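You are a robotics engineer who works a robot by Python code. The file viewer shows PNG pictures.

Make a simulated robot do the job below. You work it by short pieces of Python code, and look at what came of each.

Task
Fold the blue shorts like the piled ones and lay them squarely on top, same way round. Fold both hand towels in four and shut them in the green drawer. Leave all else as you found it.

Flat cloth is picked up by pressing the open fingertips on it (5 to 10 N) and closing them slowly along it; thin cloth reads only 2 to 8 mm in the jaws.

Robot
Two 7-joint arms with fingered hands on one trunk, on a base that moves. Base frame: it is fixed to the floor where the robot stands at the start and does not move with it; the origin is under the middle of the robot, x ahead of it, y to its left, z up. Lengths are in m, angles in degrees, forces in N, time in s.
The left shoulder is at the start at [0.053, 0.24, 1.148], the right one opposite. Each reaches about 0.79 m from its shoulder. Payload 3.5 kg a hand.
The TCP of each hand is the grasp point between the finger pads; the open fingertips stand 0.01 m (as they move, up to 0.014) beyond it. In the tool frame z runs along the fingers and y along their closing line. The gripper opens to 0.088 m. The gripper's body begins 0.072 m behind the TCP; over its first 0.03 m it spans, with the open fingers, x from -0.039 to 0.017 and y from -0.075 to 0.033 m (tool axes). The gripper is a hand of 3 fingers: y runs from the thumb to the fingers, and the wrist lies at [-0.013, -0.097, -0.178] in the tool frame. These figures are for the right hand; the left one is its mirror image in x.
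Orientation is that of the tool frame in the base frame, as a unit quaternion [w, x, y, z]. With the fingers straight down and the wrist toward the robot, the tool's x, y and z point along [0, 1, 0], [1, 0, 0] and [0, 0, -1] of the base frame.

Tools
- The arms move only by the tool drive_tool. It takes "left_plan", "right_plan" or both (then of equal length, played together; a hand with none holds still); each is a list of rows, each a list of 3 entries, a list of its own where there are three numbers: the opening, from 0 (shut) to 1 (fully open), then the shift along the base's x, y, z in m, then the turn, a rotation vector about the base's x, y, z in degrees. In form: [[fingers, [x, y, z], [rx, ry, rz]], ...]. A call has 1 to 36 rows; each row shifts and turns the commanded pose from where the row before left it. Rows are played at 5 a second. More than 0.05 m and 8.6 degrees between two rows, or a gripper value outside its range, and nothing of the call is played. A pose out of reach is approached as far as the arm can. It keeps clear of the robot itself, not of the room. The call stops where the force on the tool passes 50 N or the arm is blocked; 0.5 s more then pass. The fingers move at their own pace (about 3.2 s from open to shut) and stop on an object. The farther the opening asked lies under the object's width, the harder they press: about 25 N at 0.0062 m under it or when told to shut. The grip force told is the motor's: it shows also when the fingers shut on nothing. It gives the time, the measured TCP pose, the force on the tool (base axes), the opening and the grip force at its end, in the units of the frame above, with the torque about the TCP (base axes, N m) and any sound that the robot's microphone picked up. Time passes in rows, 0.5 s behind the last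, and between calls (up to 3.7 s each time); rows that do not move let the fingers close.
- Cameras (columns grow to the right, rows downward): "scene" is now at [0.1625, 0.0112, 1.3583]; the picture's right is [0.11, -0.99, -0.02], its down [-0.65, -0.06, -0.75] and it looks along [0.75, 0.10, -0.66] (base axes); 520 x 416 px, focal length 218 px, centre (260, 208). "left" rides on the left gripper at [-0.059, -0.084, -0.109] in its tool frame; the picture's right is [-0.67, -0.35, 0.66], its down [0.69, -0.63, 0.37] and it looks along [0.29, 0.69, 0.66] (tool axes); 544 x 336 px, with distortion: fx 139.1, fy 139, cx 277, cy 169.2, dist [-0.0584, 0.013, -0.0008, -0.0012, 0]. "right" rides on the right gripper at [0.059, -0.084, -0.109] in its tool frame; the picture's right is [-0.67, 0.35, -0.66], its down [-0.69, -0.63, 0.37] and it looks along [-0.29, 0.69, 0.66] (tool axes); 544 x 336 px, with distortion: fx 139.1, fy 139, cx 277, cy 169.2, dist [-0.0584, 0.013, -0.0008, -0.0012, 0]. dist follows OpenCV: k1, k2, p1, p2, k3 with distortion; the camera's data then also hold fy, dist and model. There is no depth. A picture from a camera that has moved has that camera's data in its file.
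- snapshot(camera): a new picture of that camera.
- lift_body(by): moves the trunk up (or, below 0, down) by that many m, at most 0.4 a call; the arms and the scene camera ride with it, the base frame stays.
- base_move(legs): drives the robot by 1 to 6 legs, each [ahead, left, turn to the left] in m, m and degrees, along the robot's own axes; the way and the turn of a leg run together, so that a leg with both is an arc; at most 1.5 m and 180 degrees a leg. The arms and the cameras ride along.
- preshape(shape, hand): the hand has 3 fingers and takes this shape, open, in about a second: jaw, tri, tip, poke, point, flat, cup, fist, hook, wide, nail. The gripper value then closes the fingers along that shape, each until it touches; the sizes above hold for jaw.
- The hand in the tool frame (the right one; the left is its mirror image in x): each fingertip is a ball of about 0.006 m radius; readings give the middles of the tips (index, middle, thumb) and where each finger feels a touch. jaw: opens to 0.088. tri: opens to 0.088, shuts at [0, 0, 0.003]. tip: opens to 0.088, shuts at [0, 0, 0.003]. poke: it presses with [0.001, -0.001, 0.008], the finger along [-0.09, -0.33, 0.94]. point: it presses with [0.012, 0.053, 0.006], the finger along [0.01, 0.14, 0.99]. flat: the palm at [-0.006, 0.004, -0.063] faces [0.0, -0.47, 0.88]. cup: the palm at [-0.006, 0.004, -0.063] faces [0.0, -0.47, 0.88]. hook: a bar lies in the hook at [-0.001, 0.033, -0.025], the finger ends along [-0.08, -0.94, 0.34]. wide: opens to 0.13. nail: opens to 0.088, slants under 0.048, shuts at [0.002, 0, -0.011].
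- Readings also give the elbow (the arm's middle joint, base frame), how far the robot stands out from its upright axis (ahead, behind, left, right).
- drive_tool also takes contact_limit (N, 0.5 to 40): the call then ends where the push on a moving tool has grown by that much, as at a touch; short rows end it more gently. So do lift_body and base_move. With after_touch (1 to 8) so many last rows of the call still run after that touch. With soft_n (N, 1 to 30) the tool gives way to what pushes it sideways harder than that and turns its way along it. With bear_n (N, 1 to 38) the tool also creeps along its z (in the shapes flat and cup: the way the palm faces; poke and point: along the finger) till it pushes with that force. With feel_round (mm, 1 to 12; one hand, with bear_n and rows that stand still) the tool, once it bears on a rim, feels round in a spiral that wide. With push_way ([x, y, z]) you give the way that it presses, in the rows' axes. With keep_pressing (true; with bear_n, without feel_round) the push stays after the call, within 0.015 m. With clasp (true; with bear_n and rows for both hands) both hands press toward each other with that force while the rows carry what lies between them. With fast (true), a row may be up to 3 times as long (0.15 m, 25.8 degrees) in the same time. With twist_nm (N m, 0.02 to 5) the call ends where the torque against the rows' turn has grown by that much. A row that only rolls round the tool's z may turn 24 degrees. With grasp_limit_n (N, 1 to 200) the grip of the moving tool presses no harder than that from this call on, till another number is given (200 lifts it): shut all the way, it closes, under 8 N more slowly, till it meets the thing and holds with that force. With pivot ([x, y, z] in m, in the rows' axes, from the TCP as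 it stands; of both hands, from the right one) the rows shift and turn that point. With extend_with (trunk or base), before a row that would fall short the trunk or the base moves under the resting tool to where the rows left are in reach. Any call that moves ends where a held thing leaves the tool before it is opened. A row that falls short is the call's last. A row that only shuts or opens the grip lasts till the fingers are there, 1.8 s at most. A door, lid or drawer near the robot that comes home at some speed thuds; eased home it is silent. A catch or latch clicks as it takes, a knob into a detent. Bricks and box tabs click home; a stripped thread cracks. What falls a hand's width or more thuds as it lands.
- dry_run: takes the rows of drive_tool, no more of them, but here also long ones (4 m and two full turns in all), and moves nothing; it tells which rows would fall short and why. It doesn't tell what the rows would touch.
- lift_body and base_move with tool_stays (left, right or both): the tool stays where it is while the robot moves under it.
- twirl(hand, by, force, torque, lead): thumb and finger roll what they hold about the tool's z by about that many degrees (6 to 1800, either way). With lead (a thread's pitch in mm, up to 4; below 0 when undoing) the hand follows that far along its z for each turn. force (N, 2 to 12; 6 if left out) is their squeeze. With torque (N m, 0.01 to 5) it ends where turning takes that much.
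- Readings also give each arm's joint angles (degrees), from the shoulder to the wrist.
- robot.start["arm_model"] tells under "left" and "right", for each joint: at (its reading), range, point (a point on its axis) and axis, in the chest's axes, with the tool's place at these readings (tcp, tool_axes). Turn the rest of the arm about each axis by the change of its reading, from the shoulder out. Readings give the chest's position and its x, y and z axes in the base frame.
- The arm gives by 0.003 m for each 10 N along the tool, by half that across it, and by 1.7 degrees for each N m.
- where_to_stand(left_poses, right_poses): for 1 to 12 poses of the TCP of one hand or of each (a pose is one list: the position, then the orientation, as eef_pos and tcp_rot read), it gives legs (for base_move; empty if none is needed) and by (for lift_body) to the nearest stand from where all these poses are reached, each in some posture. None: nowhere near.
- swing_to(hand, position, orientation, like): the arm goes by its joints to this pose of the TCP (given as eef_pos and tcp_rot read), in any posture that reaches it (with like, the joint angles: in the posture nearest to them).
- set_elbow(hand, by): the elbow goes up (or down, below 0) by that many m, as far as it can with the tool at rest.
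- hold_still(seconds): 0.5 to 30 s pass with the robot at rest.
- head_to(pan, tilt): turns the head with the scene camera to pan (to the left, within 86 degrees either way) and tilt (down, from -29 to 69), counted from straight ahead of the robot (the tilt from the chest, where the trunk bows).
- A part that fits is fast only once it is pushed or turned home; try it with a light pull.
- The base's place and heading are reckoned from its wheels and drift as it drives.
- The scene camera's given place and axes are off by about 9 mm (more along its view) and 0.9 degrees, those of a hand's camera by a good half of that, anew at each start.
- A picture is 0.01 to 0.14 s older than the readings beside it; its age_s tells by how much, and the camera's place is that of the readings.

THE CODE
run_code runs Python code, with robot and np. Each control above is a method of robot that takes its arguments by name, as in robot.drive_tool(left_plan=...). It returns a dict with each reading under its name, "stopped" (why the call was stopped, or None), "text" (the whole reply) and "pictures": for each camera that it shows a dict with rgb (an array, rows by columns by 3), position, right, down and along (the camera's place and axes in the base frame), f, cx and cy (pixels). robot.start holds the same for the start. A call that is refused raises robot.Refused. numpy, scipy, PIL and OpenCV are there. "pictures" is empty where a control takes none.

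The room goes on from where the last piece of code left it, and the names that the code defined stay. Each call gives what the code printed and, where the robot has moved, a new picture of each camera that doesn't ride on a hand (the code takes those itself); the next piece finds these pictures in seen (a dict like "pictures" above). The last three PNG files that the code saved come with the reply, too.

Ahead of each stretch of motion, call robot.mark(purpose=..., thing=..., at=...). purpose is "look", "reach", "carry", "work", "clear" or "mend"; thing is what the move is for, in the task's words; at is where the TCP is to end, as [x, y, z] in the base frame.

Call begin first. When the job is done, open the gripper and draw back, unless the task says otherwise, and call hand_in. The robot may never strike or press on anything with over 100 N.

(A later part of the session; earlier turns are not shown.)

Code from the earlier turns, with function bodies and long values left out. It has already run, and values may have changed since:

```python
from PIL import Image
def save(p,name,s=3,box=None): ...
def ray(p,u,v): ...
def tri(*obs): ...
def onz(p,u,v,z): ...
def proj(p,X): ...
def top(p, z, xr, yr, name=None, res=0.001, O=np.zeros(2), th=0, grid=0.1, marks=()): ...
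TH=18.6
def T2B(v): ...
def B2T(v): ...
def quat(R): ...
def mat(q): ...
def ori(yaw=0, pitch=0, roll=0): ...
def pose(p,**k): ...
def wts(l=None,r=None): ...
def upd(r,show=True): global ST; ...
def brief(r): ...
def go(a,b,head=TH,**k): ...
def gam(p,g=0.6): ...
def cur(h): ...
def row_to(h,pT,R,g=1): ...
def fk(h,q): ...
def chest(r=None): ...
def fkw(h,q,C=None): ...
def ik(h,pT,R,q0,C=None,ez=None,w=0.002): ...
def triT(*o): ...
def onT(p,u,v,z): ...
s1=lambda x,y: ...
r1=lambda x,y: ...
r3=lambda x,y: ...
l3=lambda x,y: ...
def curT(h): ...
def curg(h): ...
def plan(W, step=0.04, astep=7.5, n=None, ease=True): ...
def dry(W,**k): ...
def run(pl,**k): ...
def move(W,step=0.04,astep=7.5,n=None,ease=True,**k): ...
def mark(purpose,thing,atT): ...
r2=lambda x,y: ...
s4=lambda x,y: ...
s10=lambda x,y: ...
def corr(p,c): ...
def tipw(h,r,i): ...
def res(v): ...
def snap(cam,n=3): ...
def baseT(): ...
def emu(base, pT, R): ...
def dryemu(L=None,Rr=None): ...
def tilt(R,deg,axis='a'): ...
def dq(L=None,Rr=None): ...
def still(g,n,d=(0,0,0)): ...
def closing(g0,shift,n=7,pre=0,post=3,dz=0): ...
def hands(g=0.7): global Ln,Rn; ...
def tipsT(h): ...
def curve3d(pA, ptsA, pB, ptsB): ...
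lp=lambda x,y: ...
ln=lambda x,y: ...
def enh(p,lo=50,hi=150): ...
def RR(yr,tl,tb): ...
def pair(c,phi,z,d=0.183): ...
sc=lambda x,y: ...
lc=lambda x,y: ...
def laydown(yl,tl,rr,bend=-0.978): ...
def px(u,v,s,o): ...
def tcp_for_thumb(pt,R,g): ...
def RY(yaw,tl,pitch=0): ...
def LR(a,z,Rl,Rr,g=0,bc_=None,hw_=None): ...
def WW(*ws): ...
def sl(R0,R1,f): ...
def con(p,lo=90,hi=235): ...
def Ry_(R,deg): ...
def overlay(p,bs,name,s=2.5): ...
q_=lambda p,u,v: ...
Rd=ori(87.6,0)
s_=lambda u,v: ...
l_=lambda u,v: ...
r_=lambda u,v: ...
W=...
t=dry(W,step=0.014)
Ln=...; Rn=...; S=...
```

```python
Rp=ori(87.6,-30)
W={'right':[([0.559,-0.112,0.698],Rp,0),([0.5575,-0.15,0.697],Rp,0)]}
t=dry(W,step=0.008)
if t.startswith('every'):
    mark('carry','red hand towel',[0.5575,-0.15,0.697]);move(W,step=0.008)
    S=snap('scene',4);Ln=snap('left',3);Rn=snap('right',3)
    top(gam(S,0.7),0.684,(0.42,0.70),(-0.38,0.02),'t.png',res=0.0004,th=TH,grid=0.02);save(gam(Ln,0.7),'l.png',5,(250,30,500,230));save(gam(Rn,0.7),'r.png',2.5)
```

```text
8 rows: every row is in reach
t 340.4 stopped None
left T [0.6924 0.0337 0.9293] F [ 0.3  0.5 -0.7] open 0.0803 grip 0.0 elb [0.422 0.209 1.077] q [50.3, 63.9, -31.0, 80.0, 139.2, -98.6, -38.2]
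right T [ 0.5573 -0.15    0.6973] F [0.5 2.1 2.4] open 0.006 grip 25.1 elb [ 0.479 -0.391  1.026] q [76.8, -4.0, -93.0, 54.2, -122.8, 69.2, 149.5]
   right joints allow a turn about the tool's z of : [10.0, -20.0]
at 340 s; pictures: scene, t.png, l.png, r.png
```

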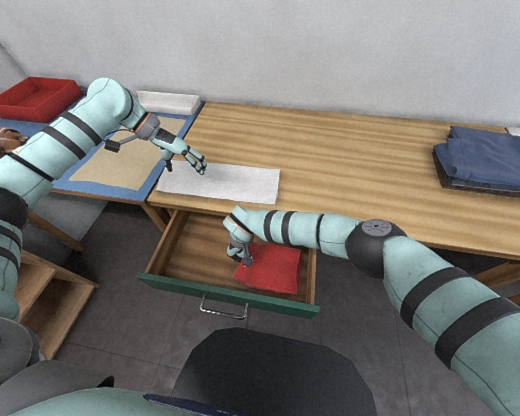

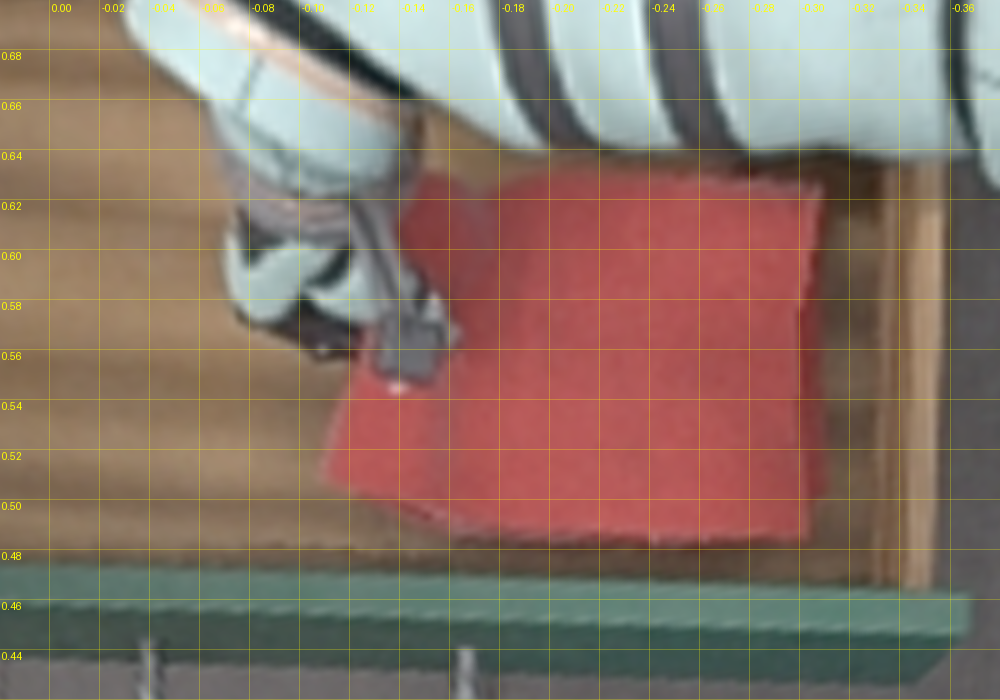

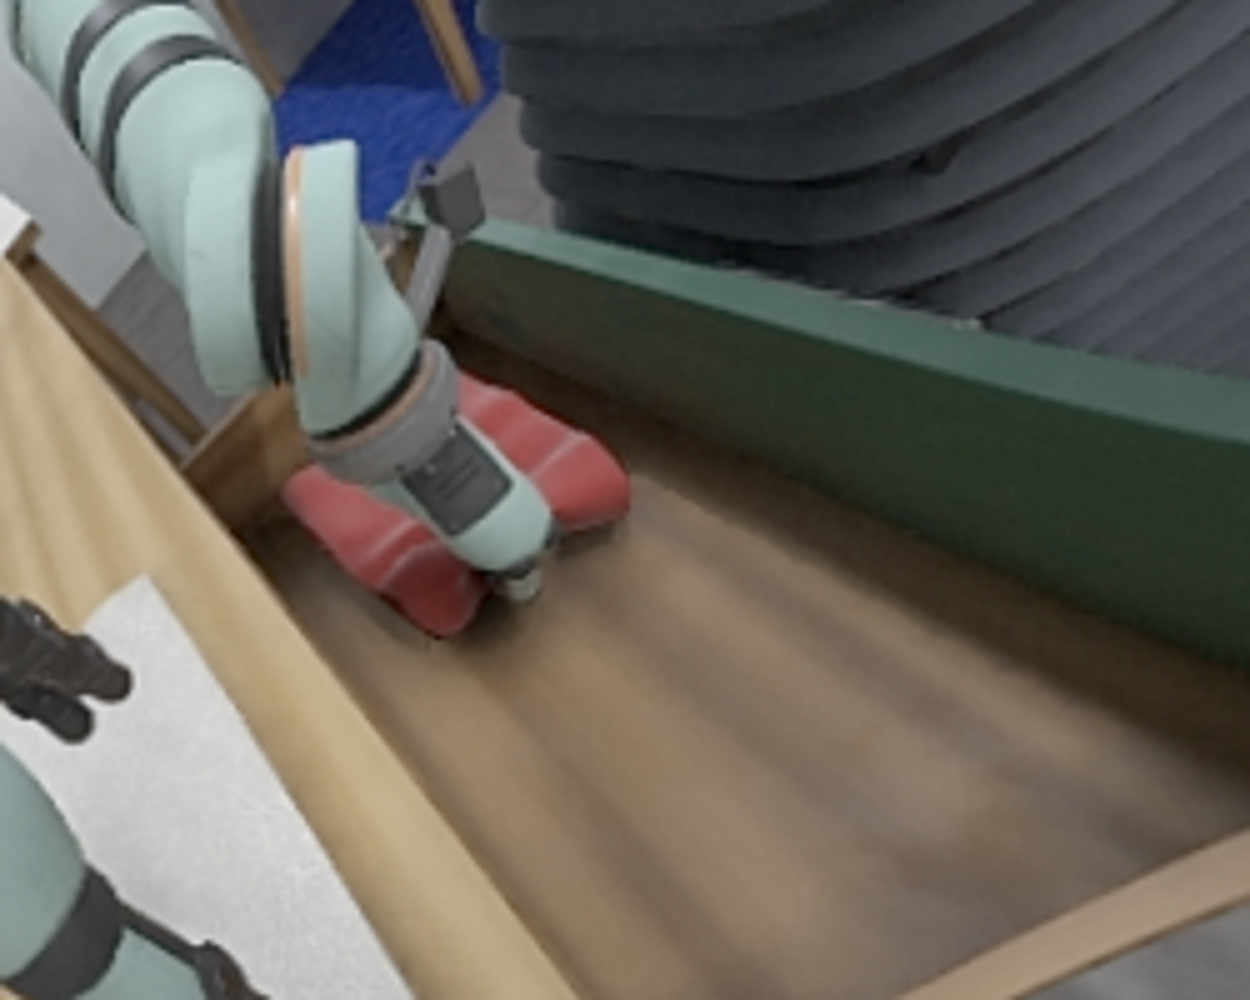

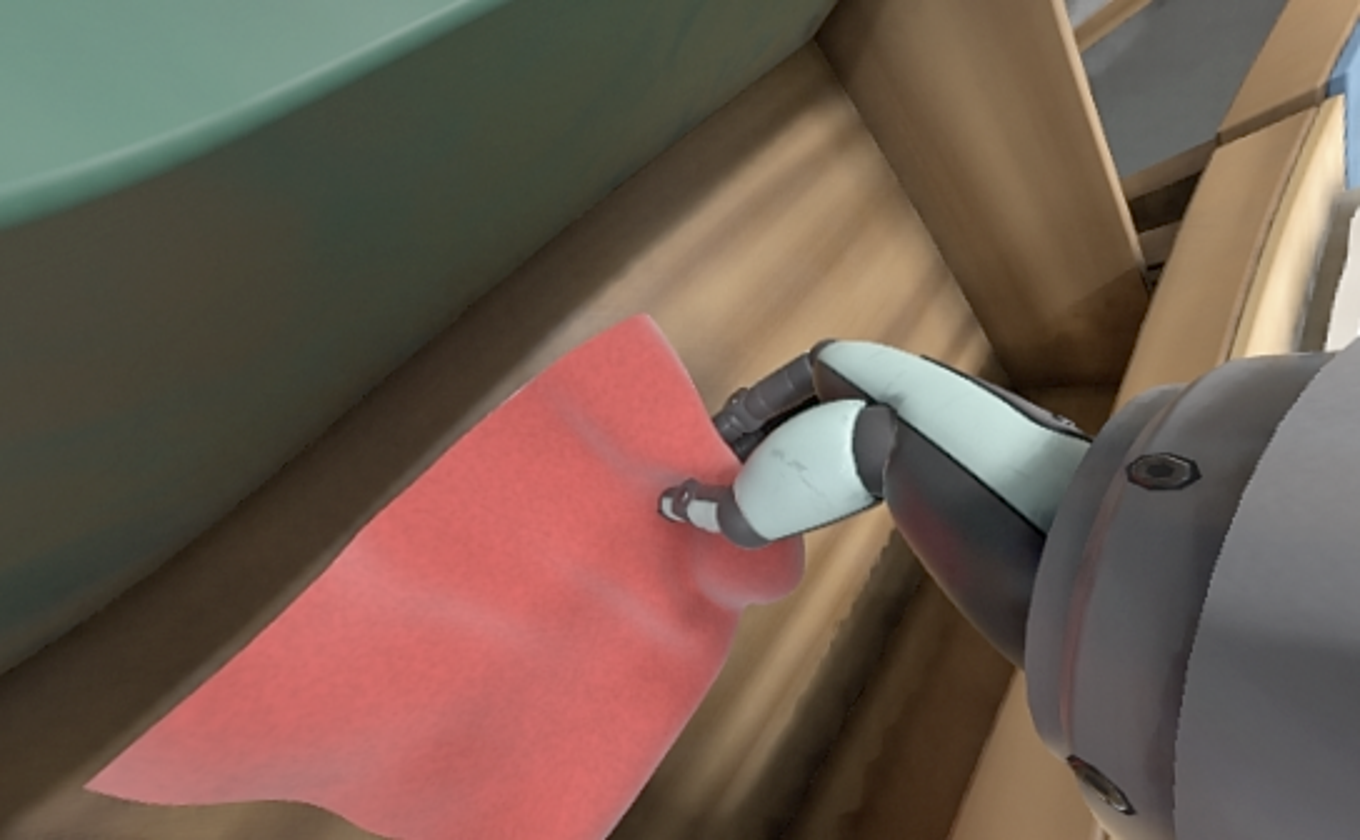

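```python
mark('clear','red hand towel',[0.56,-0.43,0.95])
W={'right':[([0.558,-0.141,0.698],Rp,0.14),([0.5585,-0.127,0.701],Rp,0.30),([0.559,-0.10,0.705],Rp,0.36)]}
run(plan(W,step=0.006,ease=False))
Rwh=ori(-89,0);lc=curT('left');Rlc=cur('left')[1]
W={'right':[([0.555,-0.097,0.75],ori(87.6,-25),0.36),([0.55,-0.16,0.86],ori(85,-10),0.4),([0.56,-0.43,0.95],ori(78,5),0.5)],
   'left':[(lc,Rlc,0.9),([0.72,0.025,0.91],sl(Rlc,Rwh,0.4),0.9),([0.779,-0.009,0.853],Rwh,0.88)]}
t=dry(W,step=0.035)
if t.startswith('every'):
    move(W,step=0.035)
S=snap('scene',5);Rn=snap('right',3);Ln=snap('left',4)
top(gam(S,0.7),0.686,(0.42,0.70),(-0.38,0.02),'t.png',res=0.0004,th=TH,grid=0.02);save(gam(Rn,0.7),'r.png',2.5)
top(Ln,0.808,(0.64,0.90),(-0.25,0.25),'l.png',res=0.0005,th=TH,grid=0.05,marks=tipsT('left'))
```

```text
t 343.0 stopped None
left T [0.6925 0.0337 0.9293] F [ 0.   0.6 -0.7] open 0.0803 grip 0.1 elb [0.422 0.209 1.077] q [50.3, 63.9, -31.1, 80.0, 139.1, -98.6, -38.1]
right T [ 0.5589 -0.1065  0.7043] F [0.8 1.2 0.5] open 0.0294 grip 0.1 elb [ 0.452 -0.338  1.029] q [78.0, -15.4, -90.8, 36.7, -119.0, 70.3, 141.1]
   right hand out of reach, approached as far as the arm can : row 9 (row 9: the arm would meet the robot's body; short by 0.004 m and 0.0 degrees)
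   right joints allow a turn about the tool's z of : [20.0, 0.0]
15 rows: every row is in reach
t 347.1 stopped None
left T [ 0.779  -0.01    0.8531] F [ 0.6  0.8 -0.4] open 0.0787 grip 0.0 elb [0.502 0.101 1.058] q [64.7, 41.1, -37.0, 42.3, 127.4, -100.1, -53.1]
right T [ 0.5597 -0.4306  0.9498] F [0.2 0.3 1. ] open 0.0421 grip 0.0 elb [ 0.363 -0.765  1.134] q [55.5, 78.0, -49.8, 124.5, -92.1, 57.7, 135.6]
   left joints allow a turn about the tool's z of : [10.0, -200.0]
   right joints allow a turn about the tool's z of : [20.0, -340.0]
at 347 s; pictures: scene, t.png, r.png, l.png
```

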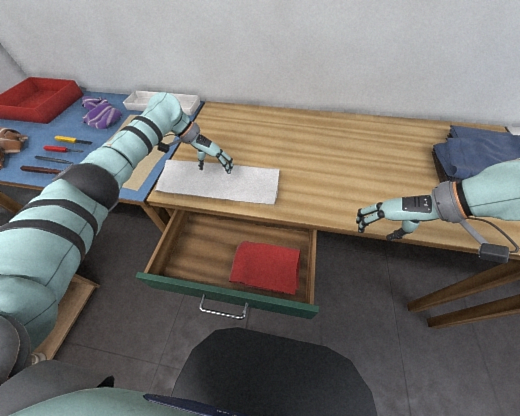

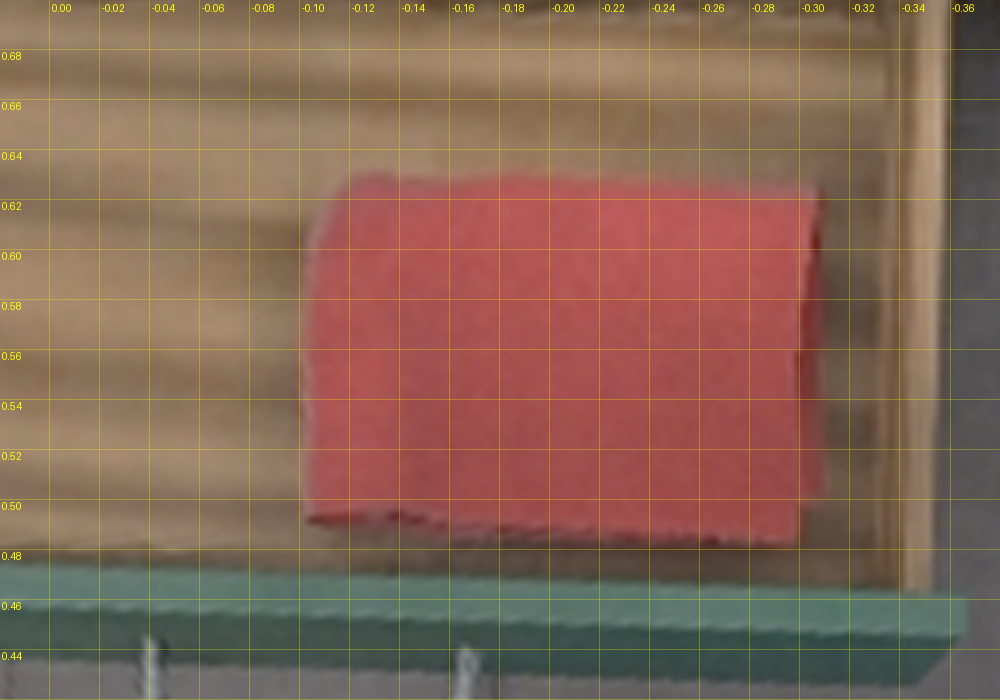

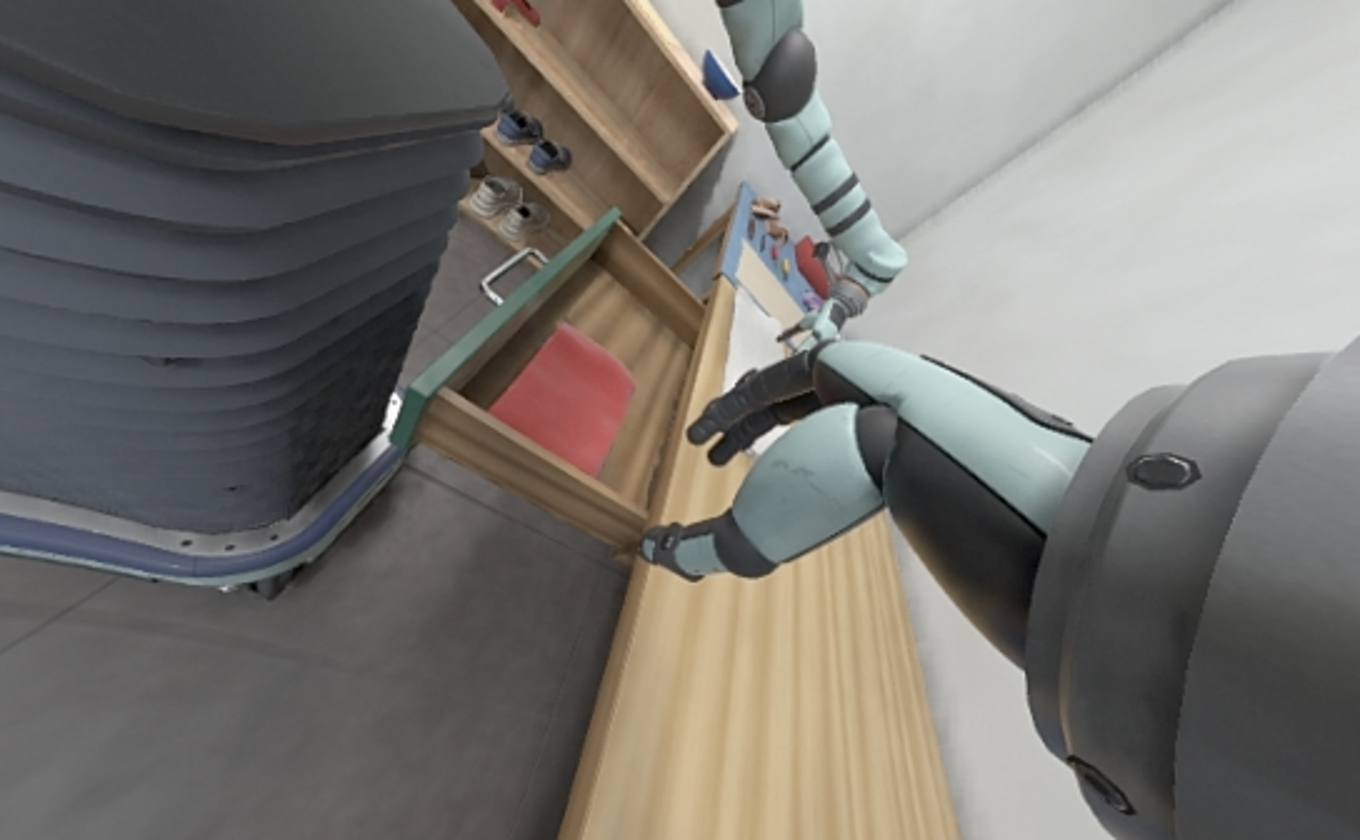

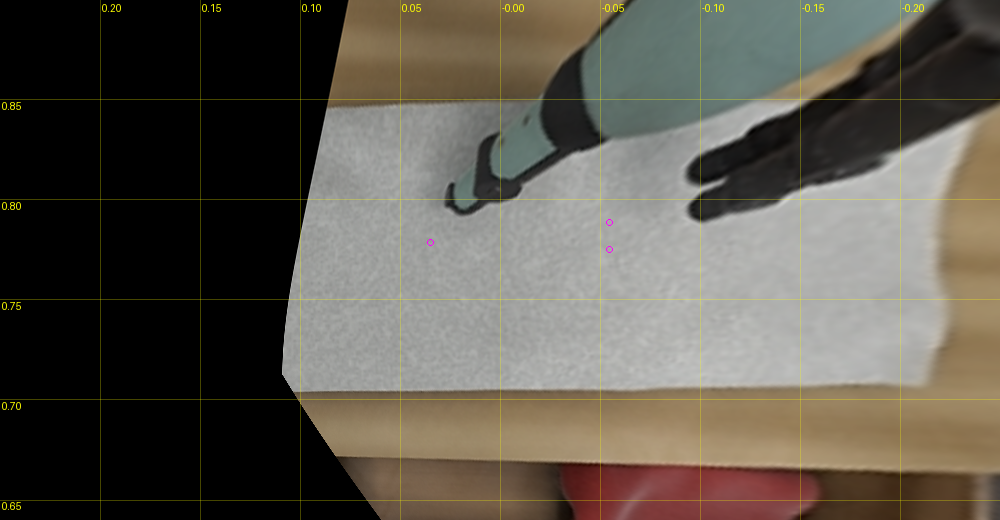

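```python
mark('reach','white hand towel',[0.780,-0.011,0.816])
W={'left':[([0.780,-0.011,0.820],Rwh,0.88)]}
t=dry({'left':[([0.780,-0.011,0.81],Rwh,0.88)]})
if t.startswith('every'):
    move(W,step=0.014)
    r=run({'left_plan':still(0.88,6)},bear_n=8)
    print(tipsT('left'))
    if B2T(r['left_force'])[2]>5:
        r=run({'left_plan':closing(0.88,[0,0,0],n=18,post=3)},bear_n=8)
Ln=snap('left',3);S=snap('scene',4)
save(S,'s.png',7,(130,110,310,230));save(gam(Ln,0.9),'l.png',4,(150,60,430,300))
```

```text
2 rows: every row is in reach
t 348.1 stopped None
left T [ 0.78   -0.0108  0.8206] F [-0.2  0.7 -0.2] open 0.0787 grip 0.0 elb [0.504 0.085 1.049] q [64.5, 37.4, -36.6, 35.1, 125.0, -97.9, -59.5]
right T [ 0.5598 -0.4308  0.9497] F [0.3 0.1 1. ] open 0.0421 grip 0.1 elb [ 0.363 -0.765  1.134] q [55.5, 78.0, -49.8, 124.5, -92.1, 57.7, 135.6]
   left joints allow a turn about the tool's z of : [0.0, -200.0]
t 349.5 stopped None
left T [ 0.7798 -0.0107  0.8146] F [-1.3  1.2  7. ] open 0.0782 grip 0.0 elb [0.506 0.08  1.048] q [64.7, 36.4, -36.3, 32.8, 124.5, -97.4, -61.3]
right T [ 0.5593 -0.431   0.9498] F [0.2 0.3 1. ] open 0.0421 grip 0.0 elb [ 0.363 -0.765  1.134] q [55.5, 77.9, -49.8, 124.4, -92.1, 57.7, 135.5]
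   left_mean force : [-0.33, 0.39, 4.09]
   right_mean force : [0.14, 0.22, 1.07]
   left joints allow a turn about the tool's z of : [0.0, -200.0]
[array([ 0.77587094, -0.0553726 ,  0.81169421]), array([ 0.78967162, -0.05530821,  0.81136694]), array([0.77913762, 0.03520646, 0.81201532])]
t 357.6 stopped None
left T [ 0.7796 -0.0109  0.8141] F [-1.8  1.5  9.2] open 0.0101 grip 25.2 elb [0.507 0.079 1.048] q [64.8, 36.2, -36.1, 32.3, 124.3, -97.4, -61.8]
right T [ 0.5589 -0.4312  0.95  ] F [0.7 0.9 1.1] open 0.0421 grip 0.0 elb [ 0.363 -0.765  1.134] q [55.5, 77.8, -49.9, 124.3, -92.1, 57.8, 135.4]
   left_mean force : [-0.23, 0.45, 7.36]
   right_mean force : [0.11, 0.79, 0.54]
   left joints allow a turn about the tool's z of : [0.0, -200.0]
at 358 s; pictures: scene, s.png, l.png
```

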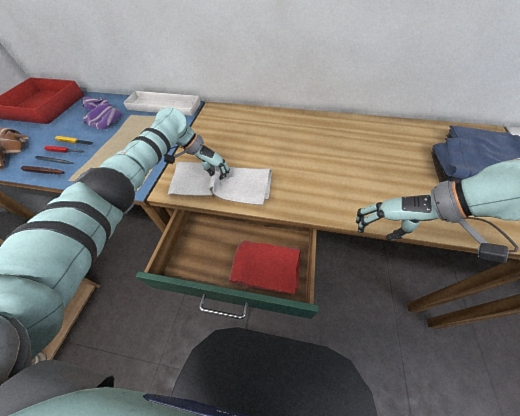

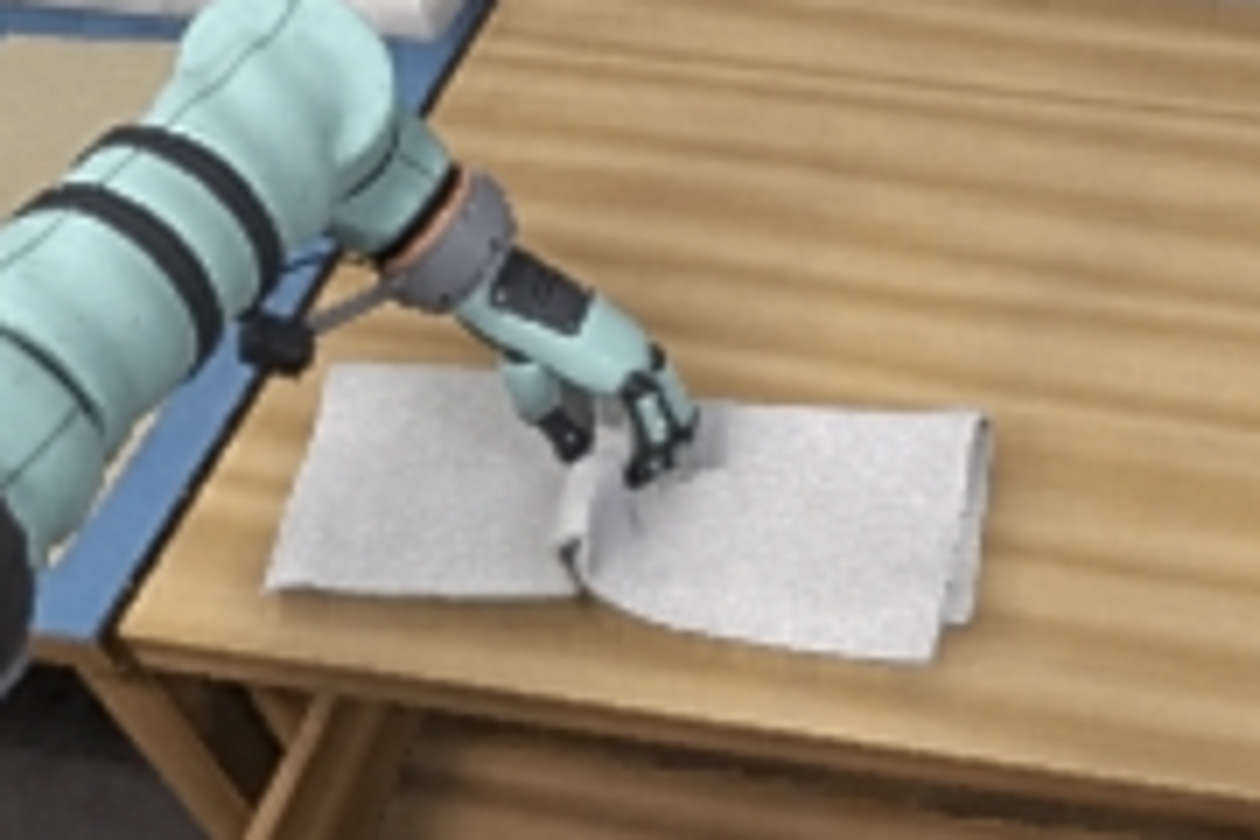

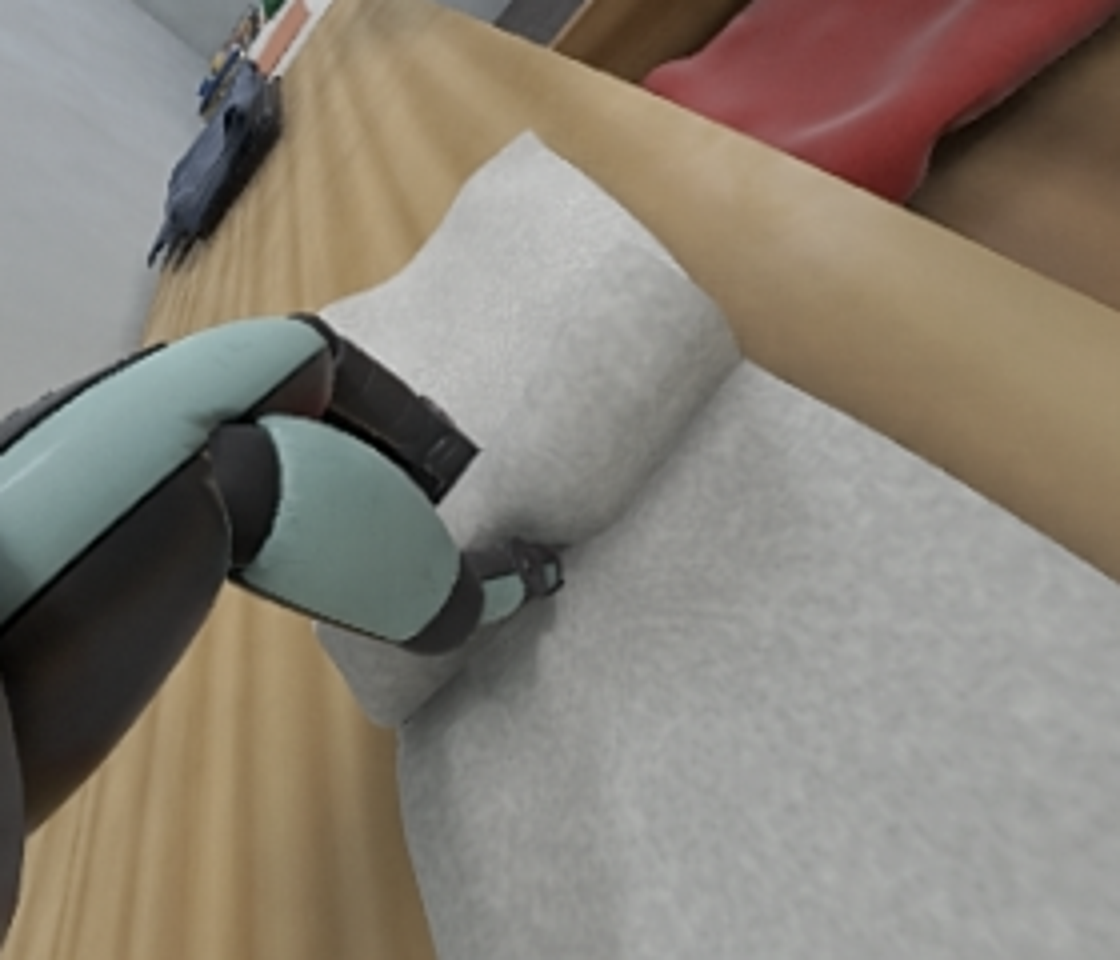

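```python
Rdl=ori(-92.4,0)
W={'left':[([0.7796,-0.011,0.90],Rwh,0),([0.765,-0.005,0.99],Rwh,0),([0.67,0.02,1.01],Rdl,0),([0.566,0.04,0.975],Rdl,0)]}
t=dry(W,step=0.018)
if t.startswith('every'):
    mark('work','white hand towel',[0.566,0.04,0.975]);move(W,step=0.018)
    S=snap('scene',3);Ln=snap('left',3);Rn=snap('right',3)
    save(gam(S,0.9),'s.png',6,(90,130,290,310));save(gam(Ln,0.8),'l.png',2.5);save(gam(Rn,0.8),'r.png',8,(210,50,340,170))
```

```text
25 rows: every row is in reach
t 363.2 stopped None
left T [0.5657 0.0399 0.9708] F [ 0.3  1.1 -0.9] open 0.0078 grip 24.7 elb [0.326 0.268 1.126] q [29.0, 83.7, -16.2, 111.3, 145.8, -91.5, -34.4]
right T [ 0.5598 -0.4301  0.9498] F [0.  0.9 0.6] open 0.0421 grip 0.0 elb [ 0.363 -0.765  1.134] q [55.5, 77.8, -49.9, 124.2, -92.1, 57.8, 135.4]
   left joints allow a turn about the tool's z of : [30.0, -160.0]
at 363 s; pictures: scene, s.png, l.png, r.png
```

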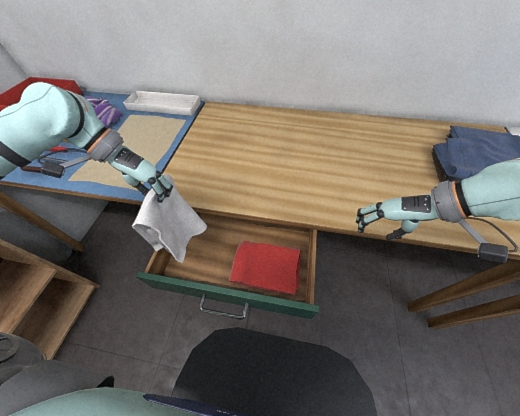

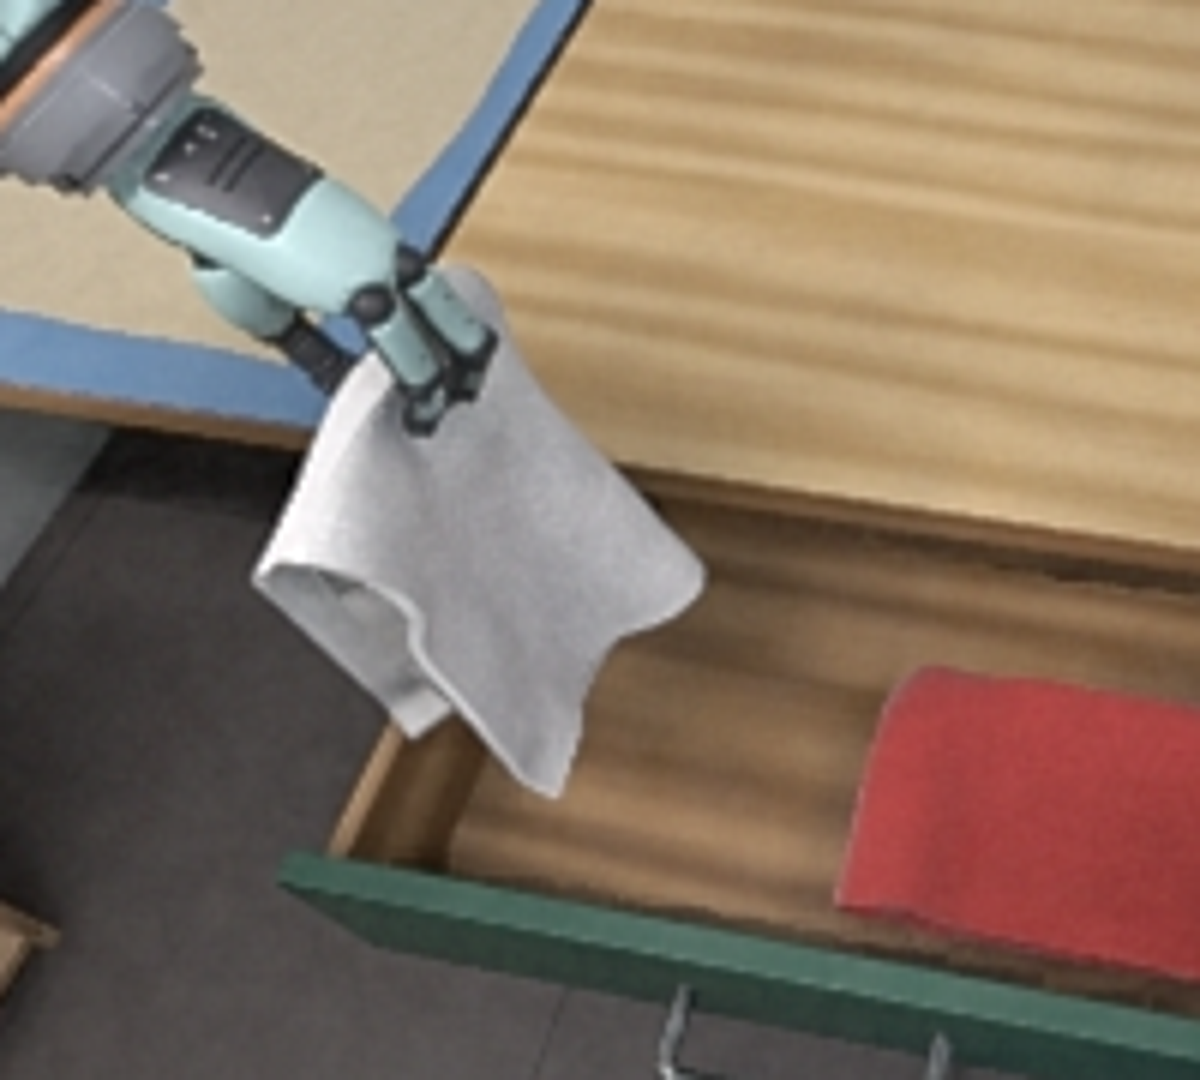

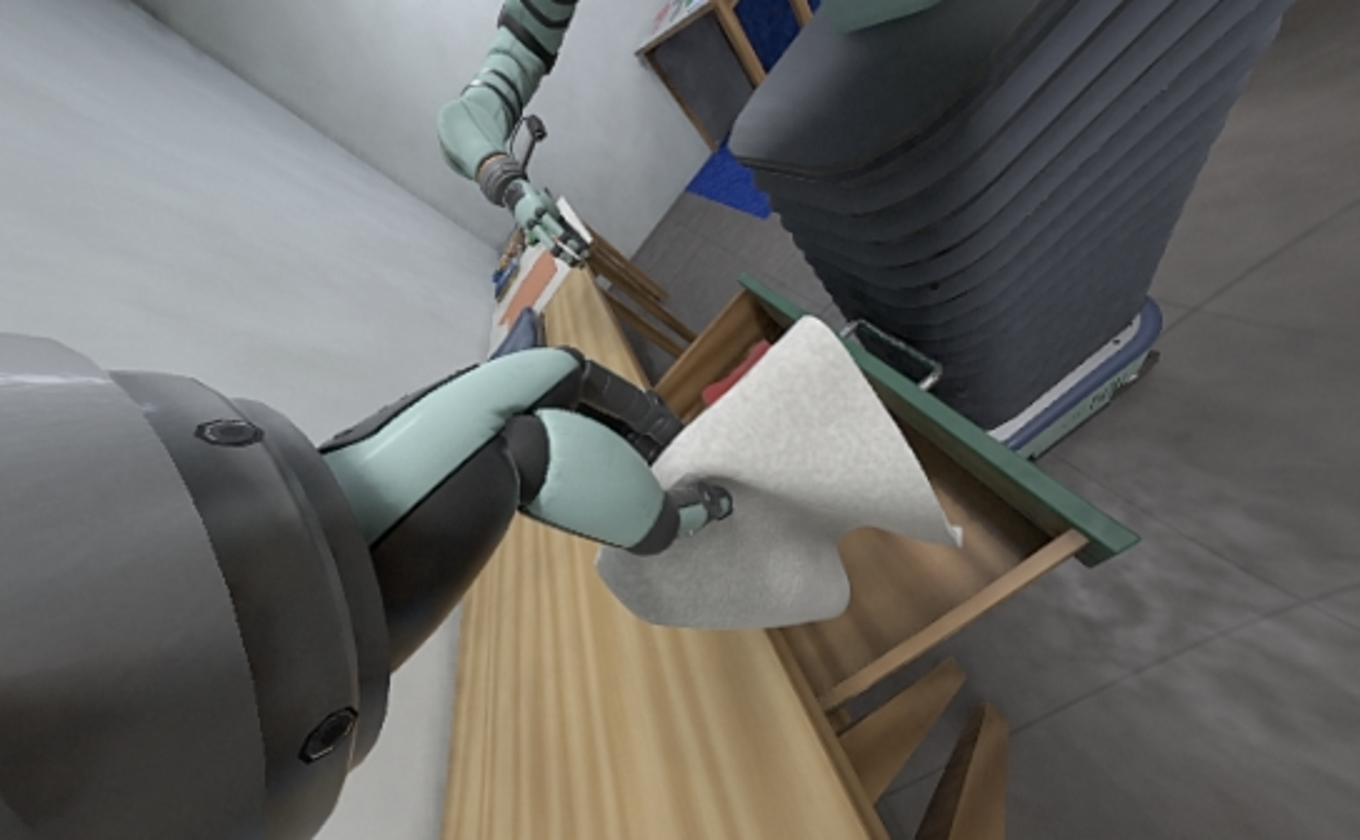

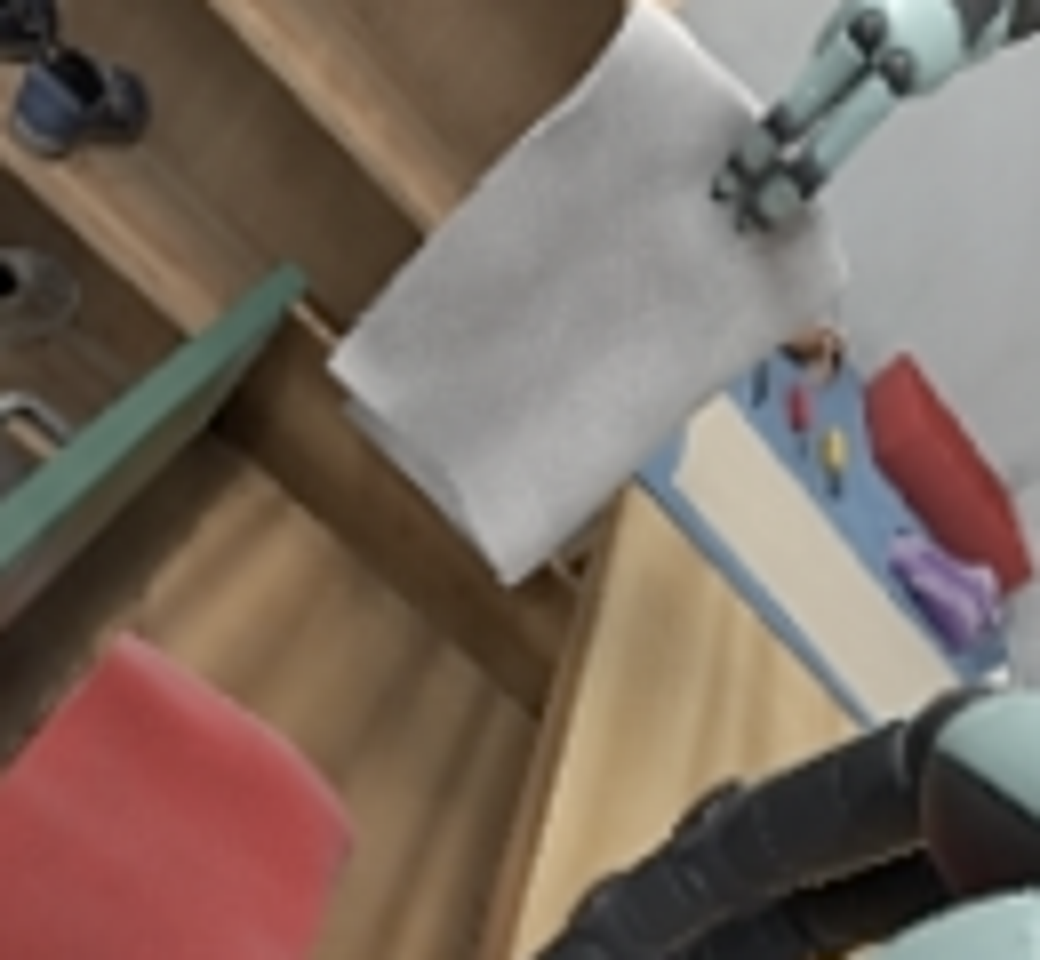

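```python
s_=lambda u,v:(S,*px(u,v,6,(90,130)));l_=lambda u,v:(Ln,*px(u,v,2.5,(0,0)));r_=lambda u,v:(Rn,*px(u,v,8,(210,50)))
print('lead near',triT(s_(555,797),r_(330,365)))
print('lead far',triT(s_(705,580),r_(510,585)))
print('rear near',triT(s_(412,737),l_(962,545)))
print('rear far',onT(*l_(845,610),0.80),onT(*l_(845,610),0.81))
print('ridge near',triT(s_(255,578),l_(810,315),r_(640,2)))
W={'left':[([0.566,0.042,0.895],Rdl,0),([0.567,0.085,0.853],Rdl,0),([0.565,0.025,0.836],ori(-92.4,-4),0),([0.563,-0.03,0.80],ori(-92.4,-10),0),([0.561,-0.075,0.762],ori(-92.4,-17),0),([0.56,-0.108,0.728],ori(-92.4,-22),0),([0.562,-0.062,0.705],ori(-92.4,-24),0)]}
t=dry(W,step=0.014)
```

```text
lead near (array([0.4899, 0.0055, 0.7993]), [0.0011, 0.0011])
lead far (array([ 0.609 , -0.0254,  0.7951]), [0.0025, 0.0025])
rear near (array([0.51  , 0.08  , 0.7961]), [0.0028, 0.0028])
rear far [0.5987 0.0681 0.8   ] [0.5957 0.0698 0.81  ]
ridge near (array([0.4915, 0.0375, 0.9851]), [0.0101, 0.0068, 0.0066])
34 rows: every row is in reach
at 365 s; pictures: scene
```

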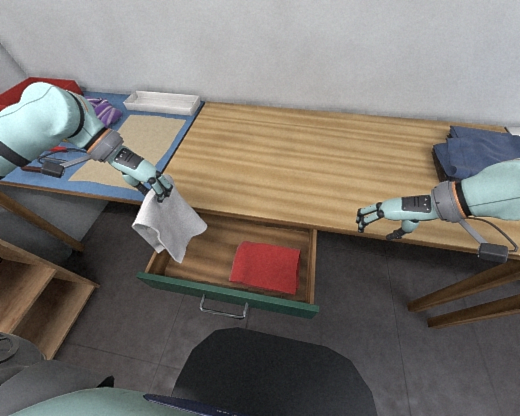

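```python
print('red fold',triT(s_(838,905),r_(122,632)),triT(s_(925,670),r_(352,840)))
W={'left':[([0.569,0.044,0.90],Rdl,0),([0.571,0.09,0.872],Rdl,0),([0.572,0.112,0.849],Rdl,0),([0.569,0.05,0.850],ori(-92.4,-3),0),([0.567,-0.005,0.832],ori(-92.4,-7),0),([0.565,-0.05,0.795],ori(-92.4,-12),0),([0.564,-0.085,0.76],ori(-92.4,-17),0),([0.563,-0.115,0.73],ori(-92.4,-22),0)]}
t=dry(W,step=0.0145)
if t.startswith('every'):
    mark('carry','white hand towel',[0.563,-0.115,0.73]);move(W,step=0.0145)
    S=snap('scene',4);Ln=snap('left',3);Rn=snap('right',3)
    save(gam(S,0.8),'s.png',6,(120,180,330,330));save(gam(Ln,0.8),'l.png',2.5);save(gam(Rn,0.8),'r.png',8,(170,70,310,200))
```

```text
red fold (array([ 0.4899, -0.1065,  0.6965]), [0.0005, 0.0005]) (array([ 0.6233, -0.123 ,  0.6935]), [0.0, 0.0])
33 rows: every row is in reach
t 372.7 stopped None
left T [ 0.5624 -0.1144  0.7295] F [ 0.5  1.4 -0.4] open 0.0046 grip 25.3 elb [0.406 0.141 0.959] q [38.4, 42.6, -51.1, 103.6, 85.2, -90.5, -8.0]
right T [ 0.5597 -0.4308  0.9497] F [0.1 1.  0.6] open 0.0421 grip 0.1 elb [ 0.363 -0.765  1.134] q [55.5, 77.9, -49.8, 124.3, -92.1, 57.7, 135.5]
   left joints allow a turn about the tool's z of : [230.0, -140.0]
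at 373 s; pictures: scene, s.png, l.png, r.png
```

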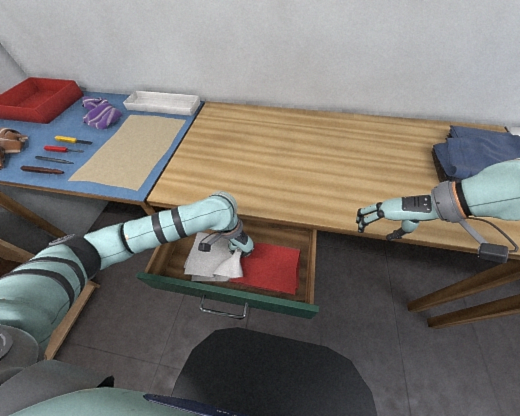

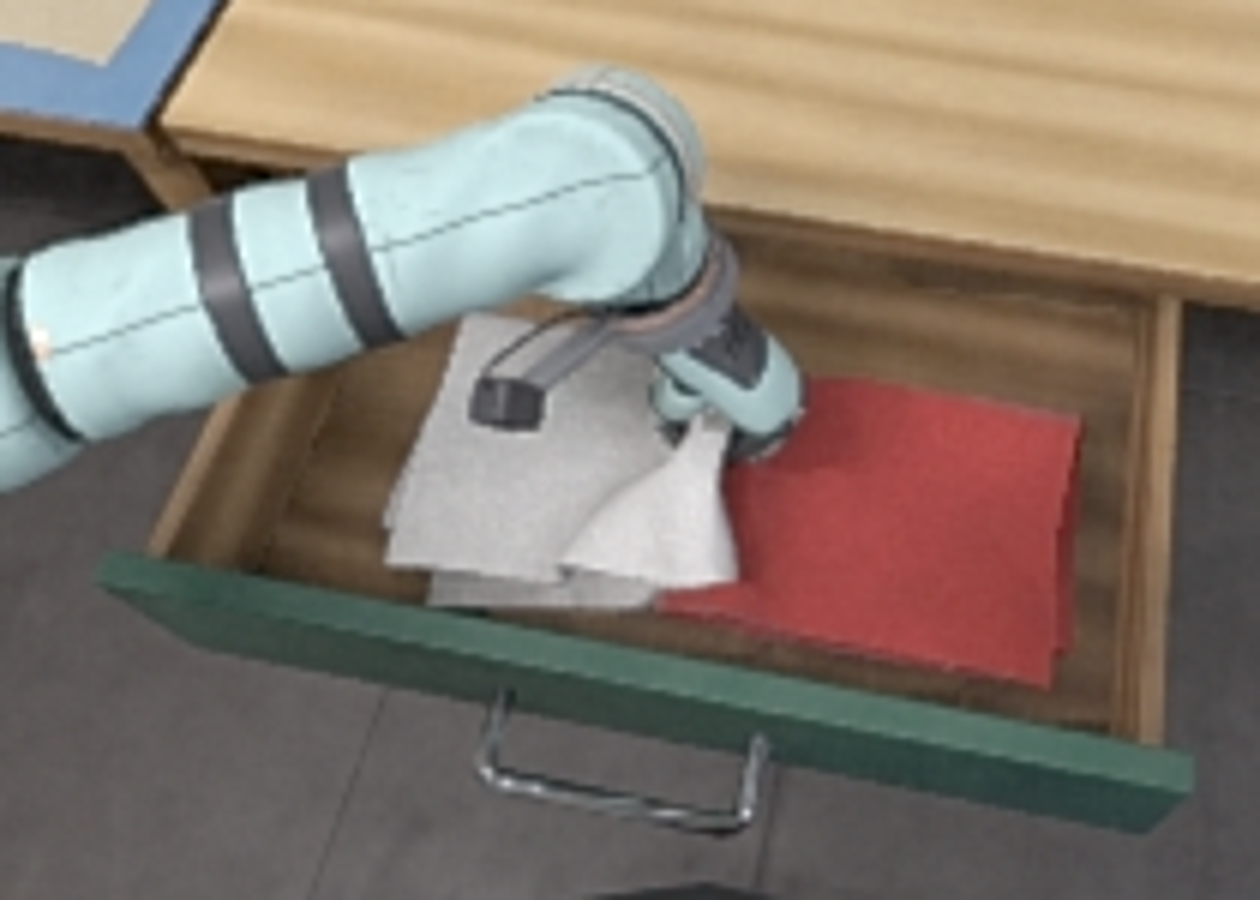

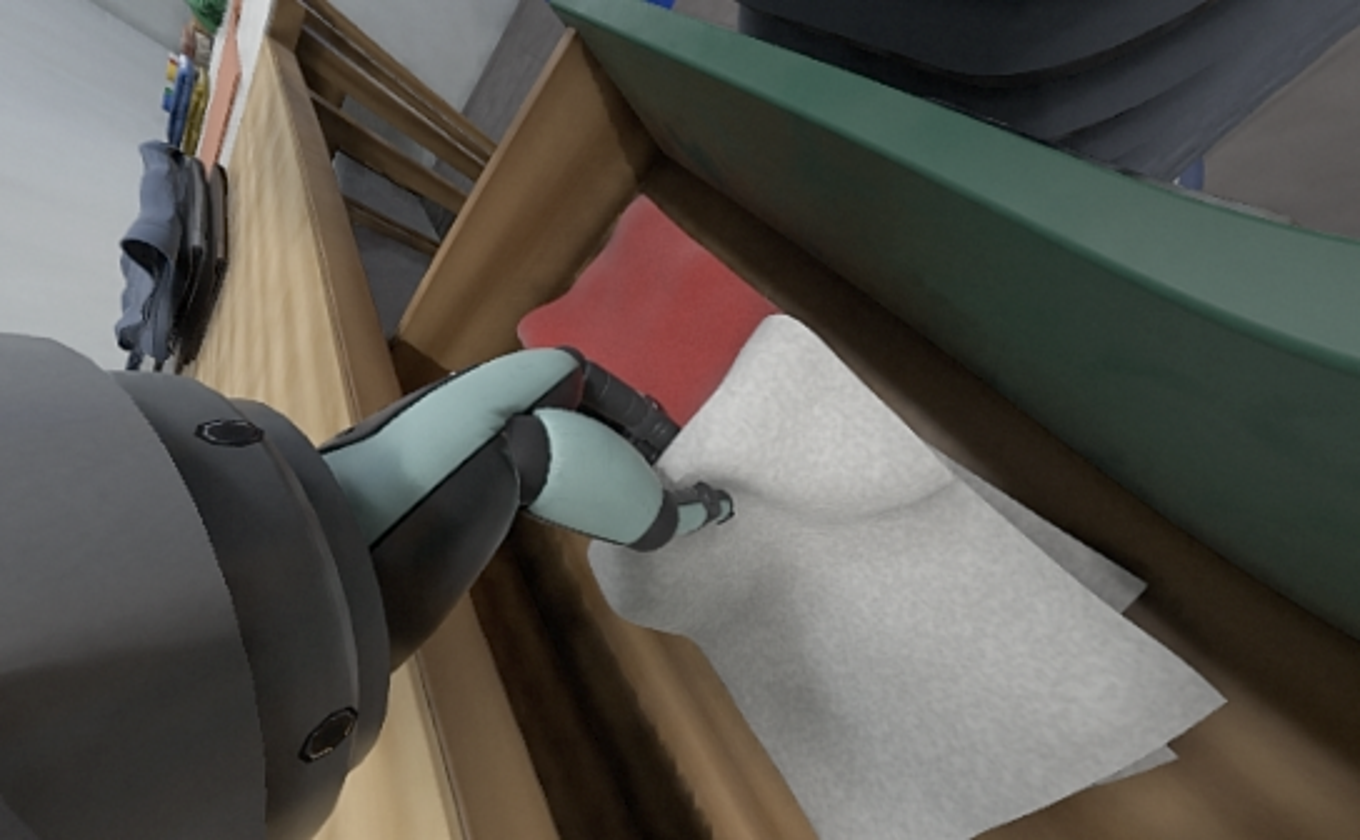

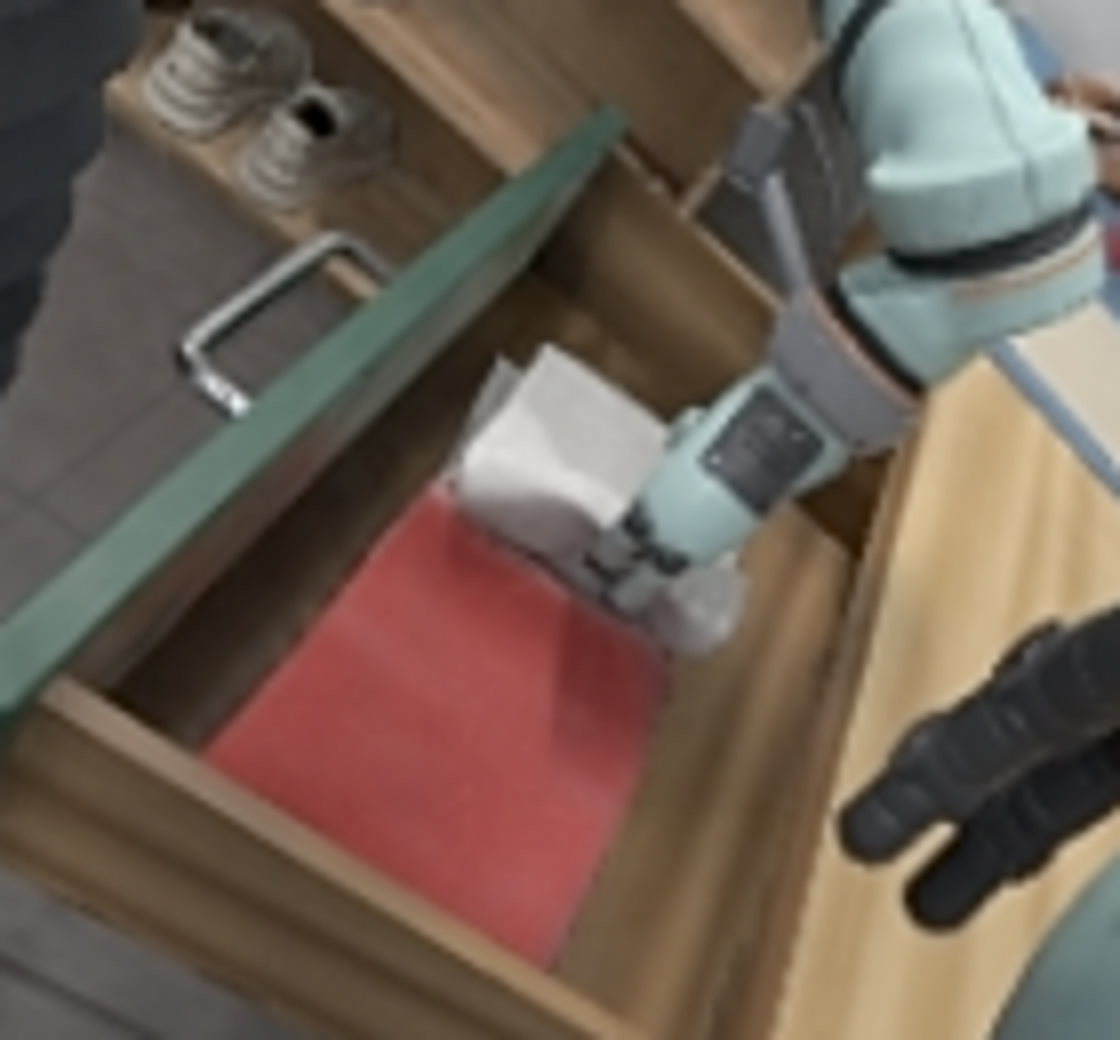

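```python
I1=top(gam(S,0.8),0.684,(0.44,0.70),(-0.18,0.12),res=0.0004,th=TH,grid=0.02)
I2=top(gam(Ln,0.8),0.684,(0.44,0.70),(-0.18,0.12),res=0.0004,th=TH,grid=0.02)
I=Image.new('RGB',(I1.width*2,I1.height));I.paste(I1,(0,0));I.paste(I2,(I1.width,0));I.save('t.png')
s_=lambda u,v:(S,*px(u,v,6,(120,180)));l_=lambda u,v:(Ln,*px(u,v,2.5,(0,0)))
print('top near',triT(s_(385,562),l_(1226,702)));print('2nd near',triT(s_(385,522),l_(1177,757)));print('bottom near',triT(s_(426,603),l_(1147,585)))
print('ridge near',triT(s_(738,580),l_(778,315)),'valley',triT(s_(560,572),l_(958,478)))
```

```text
top near (array([0.4942, 0.0383, 0.6788]), [0.0036, 0.0036])
2nd near (array([0.5166, 0.0496, 0.6714]), [0.0034, 0.0034])
bottom near (array([0.4791, 0.0109, 0.6743]), [0.0043, 0.0043])
ridge near (array([ 0.4971, -0.1466,  0.7257]), [0.0024, 0.0024]) valley (array([ 0.4958, -0.0596,  0.7094]), [0.0013, 0.0013])
at 373 s; pictures: t.png
```

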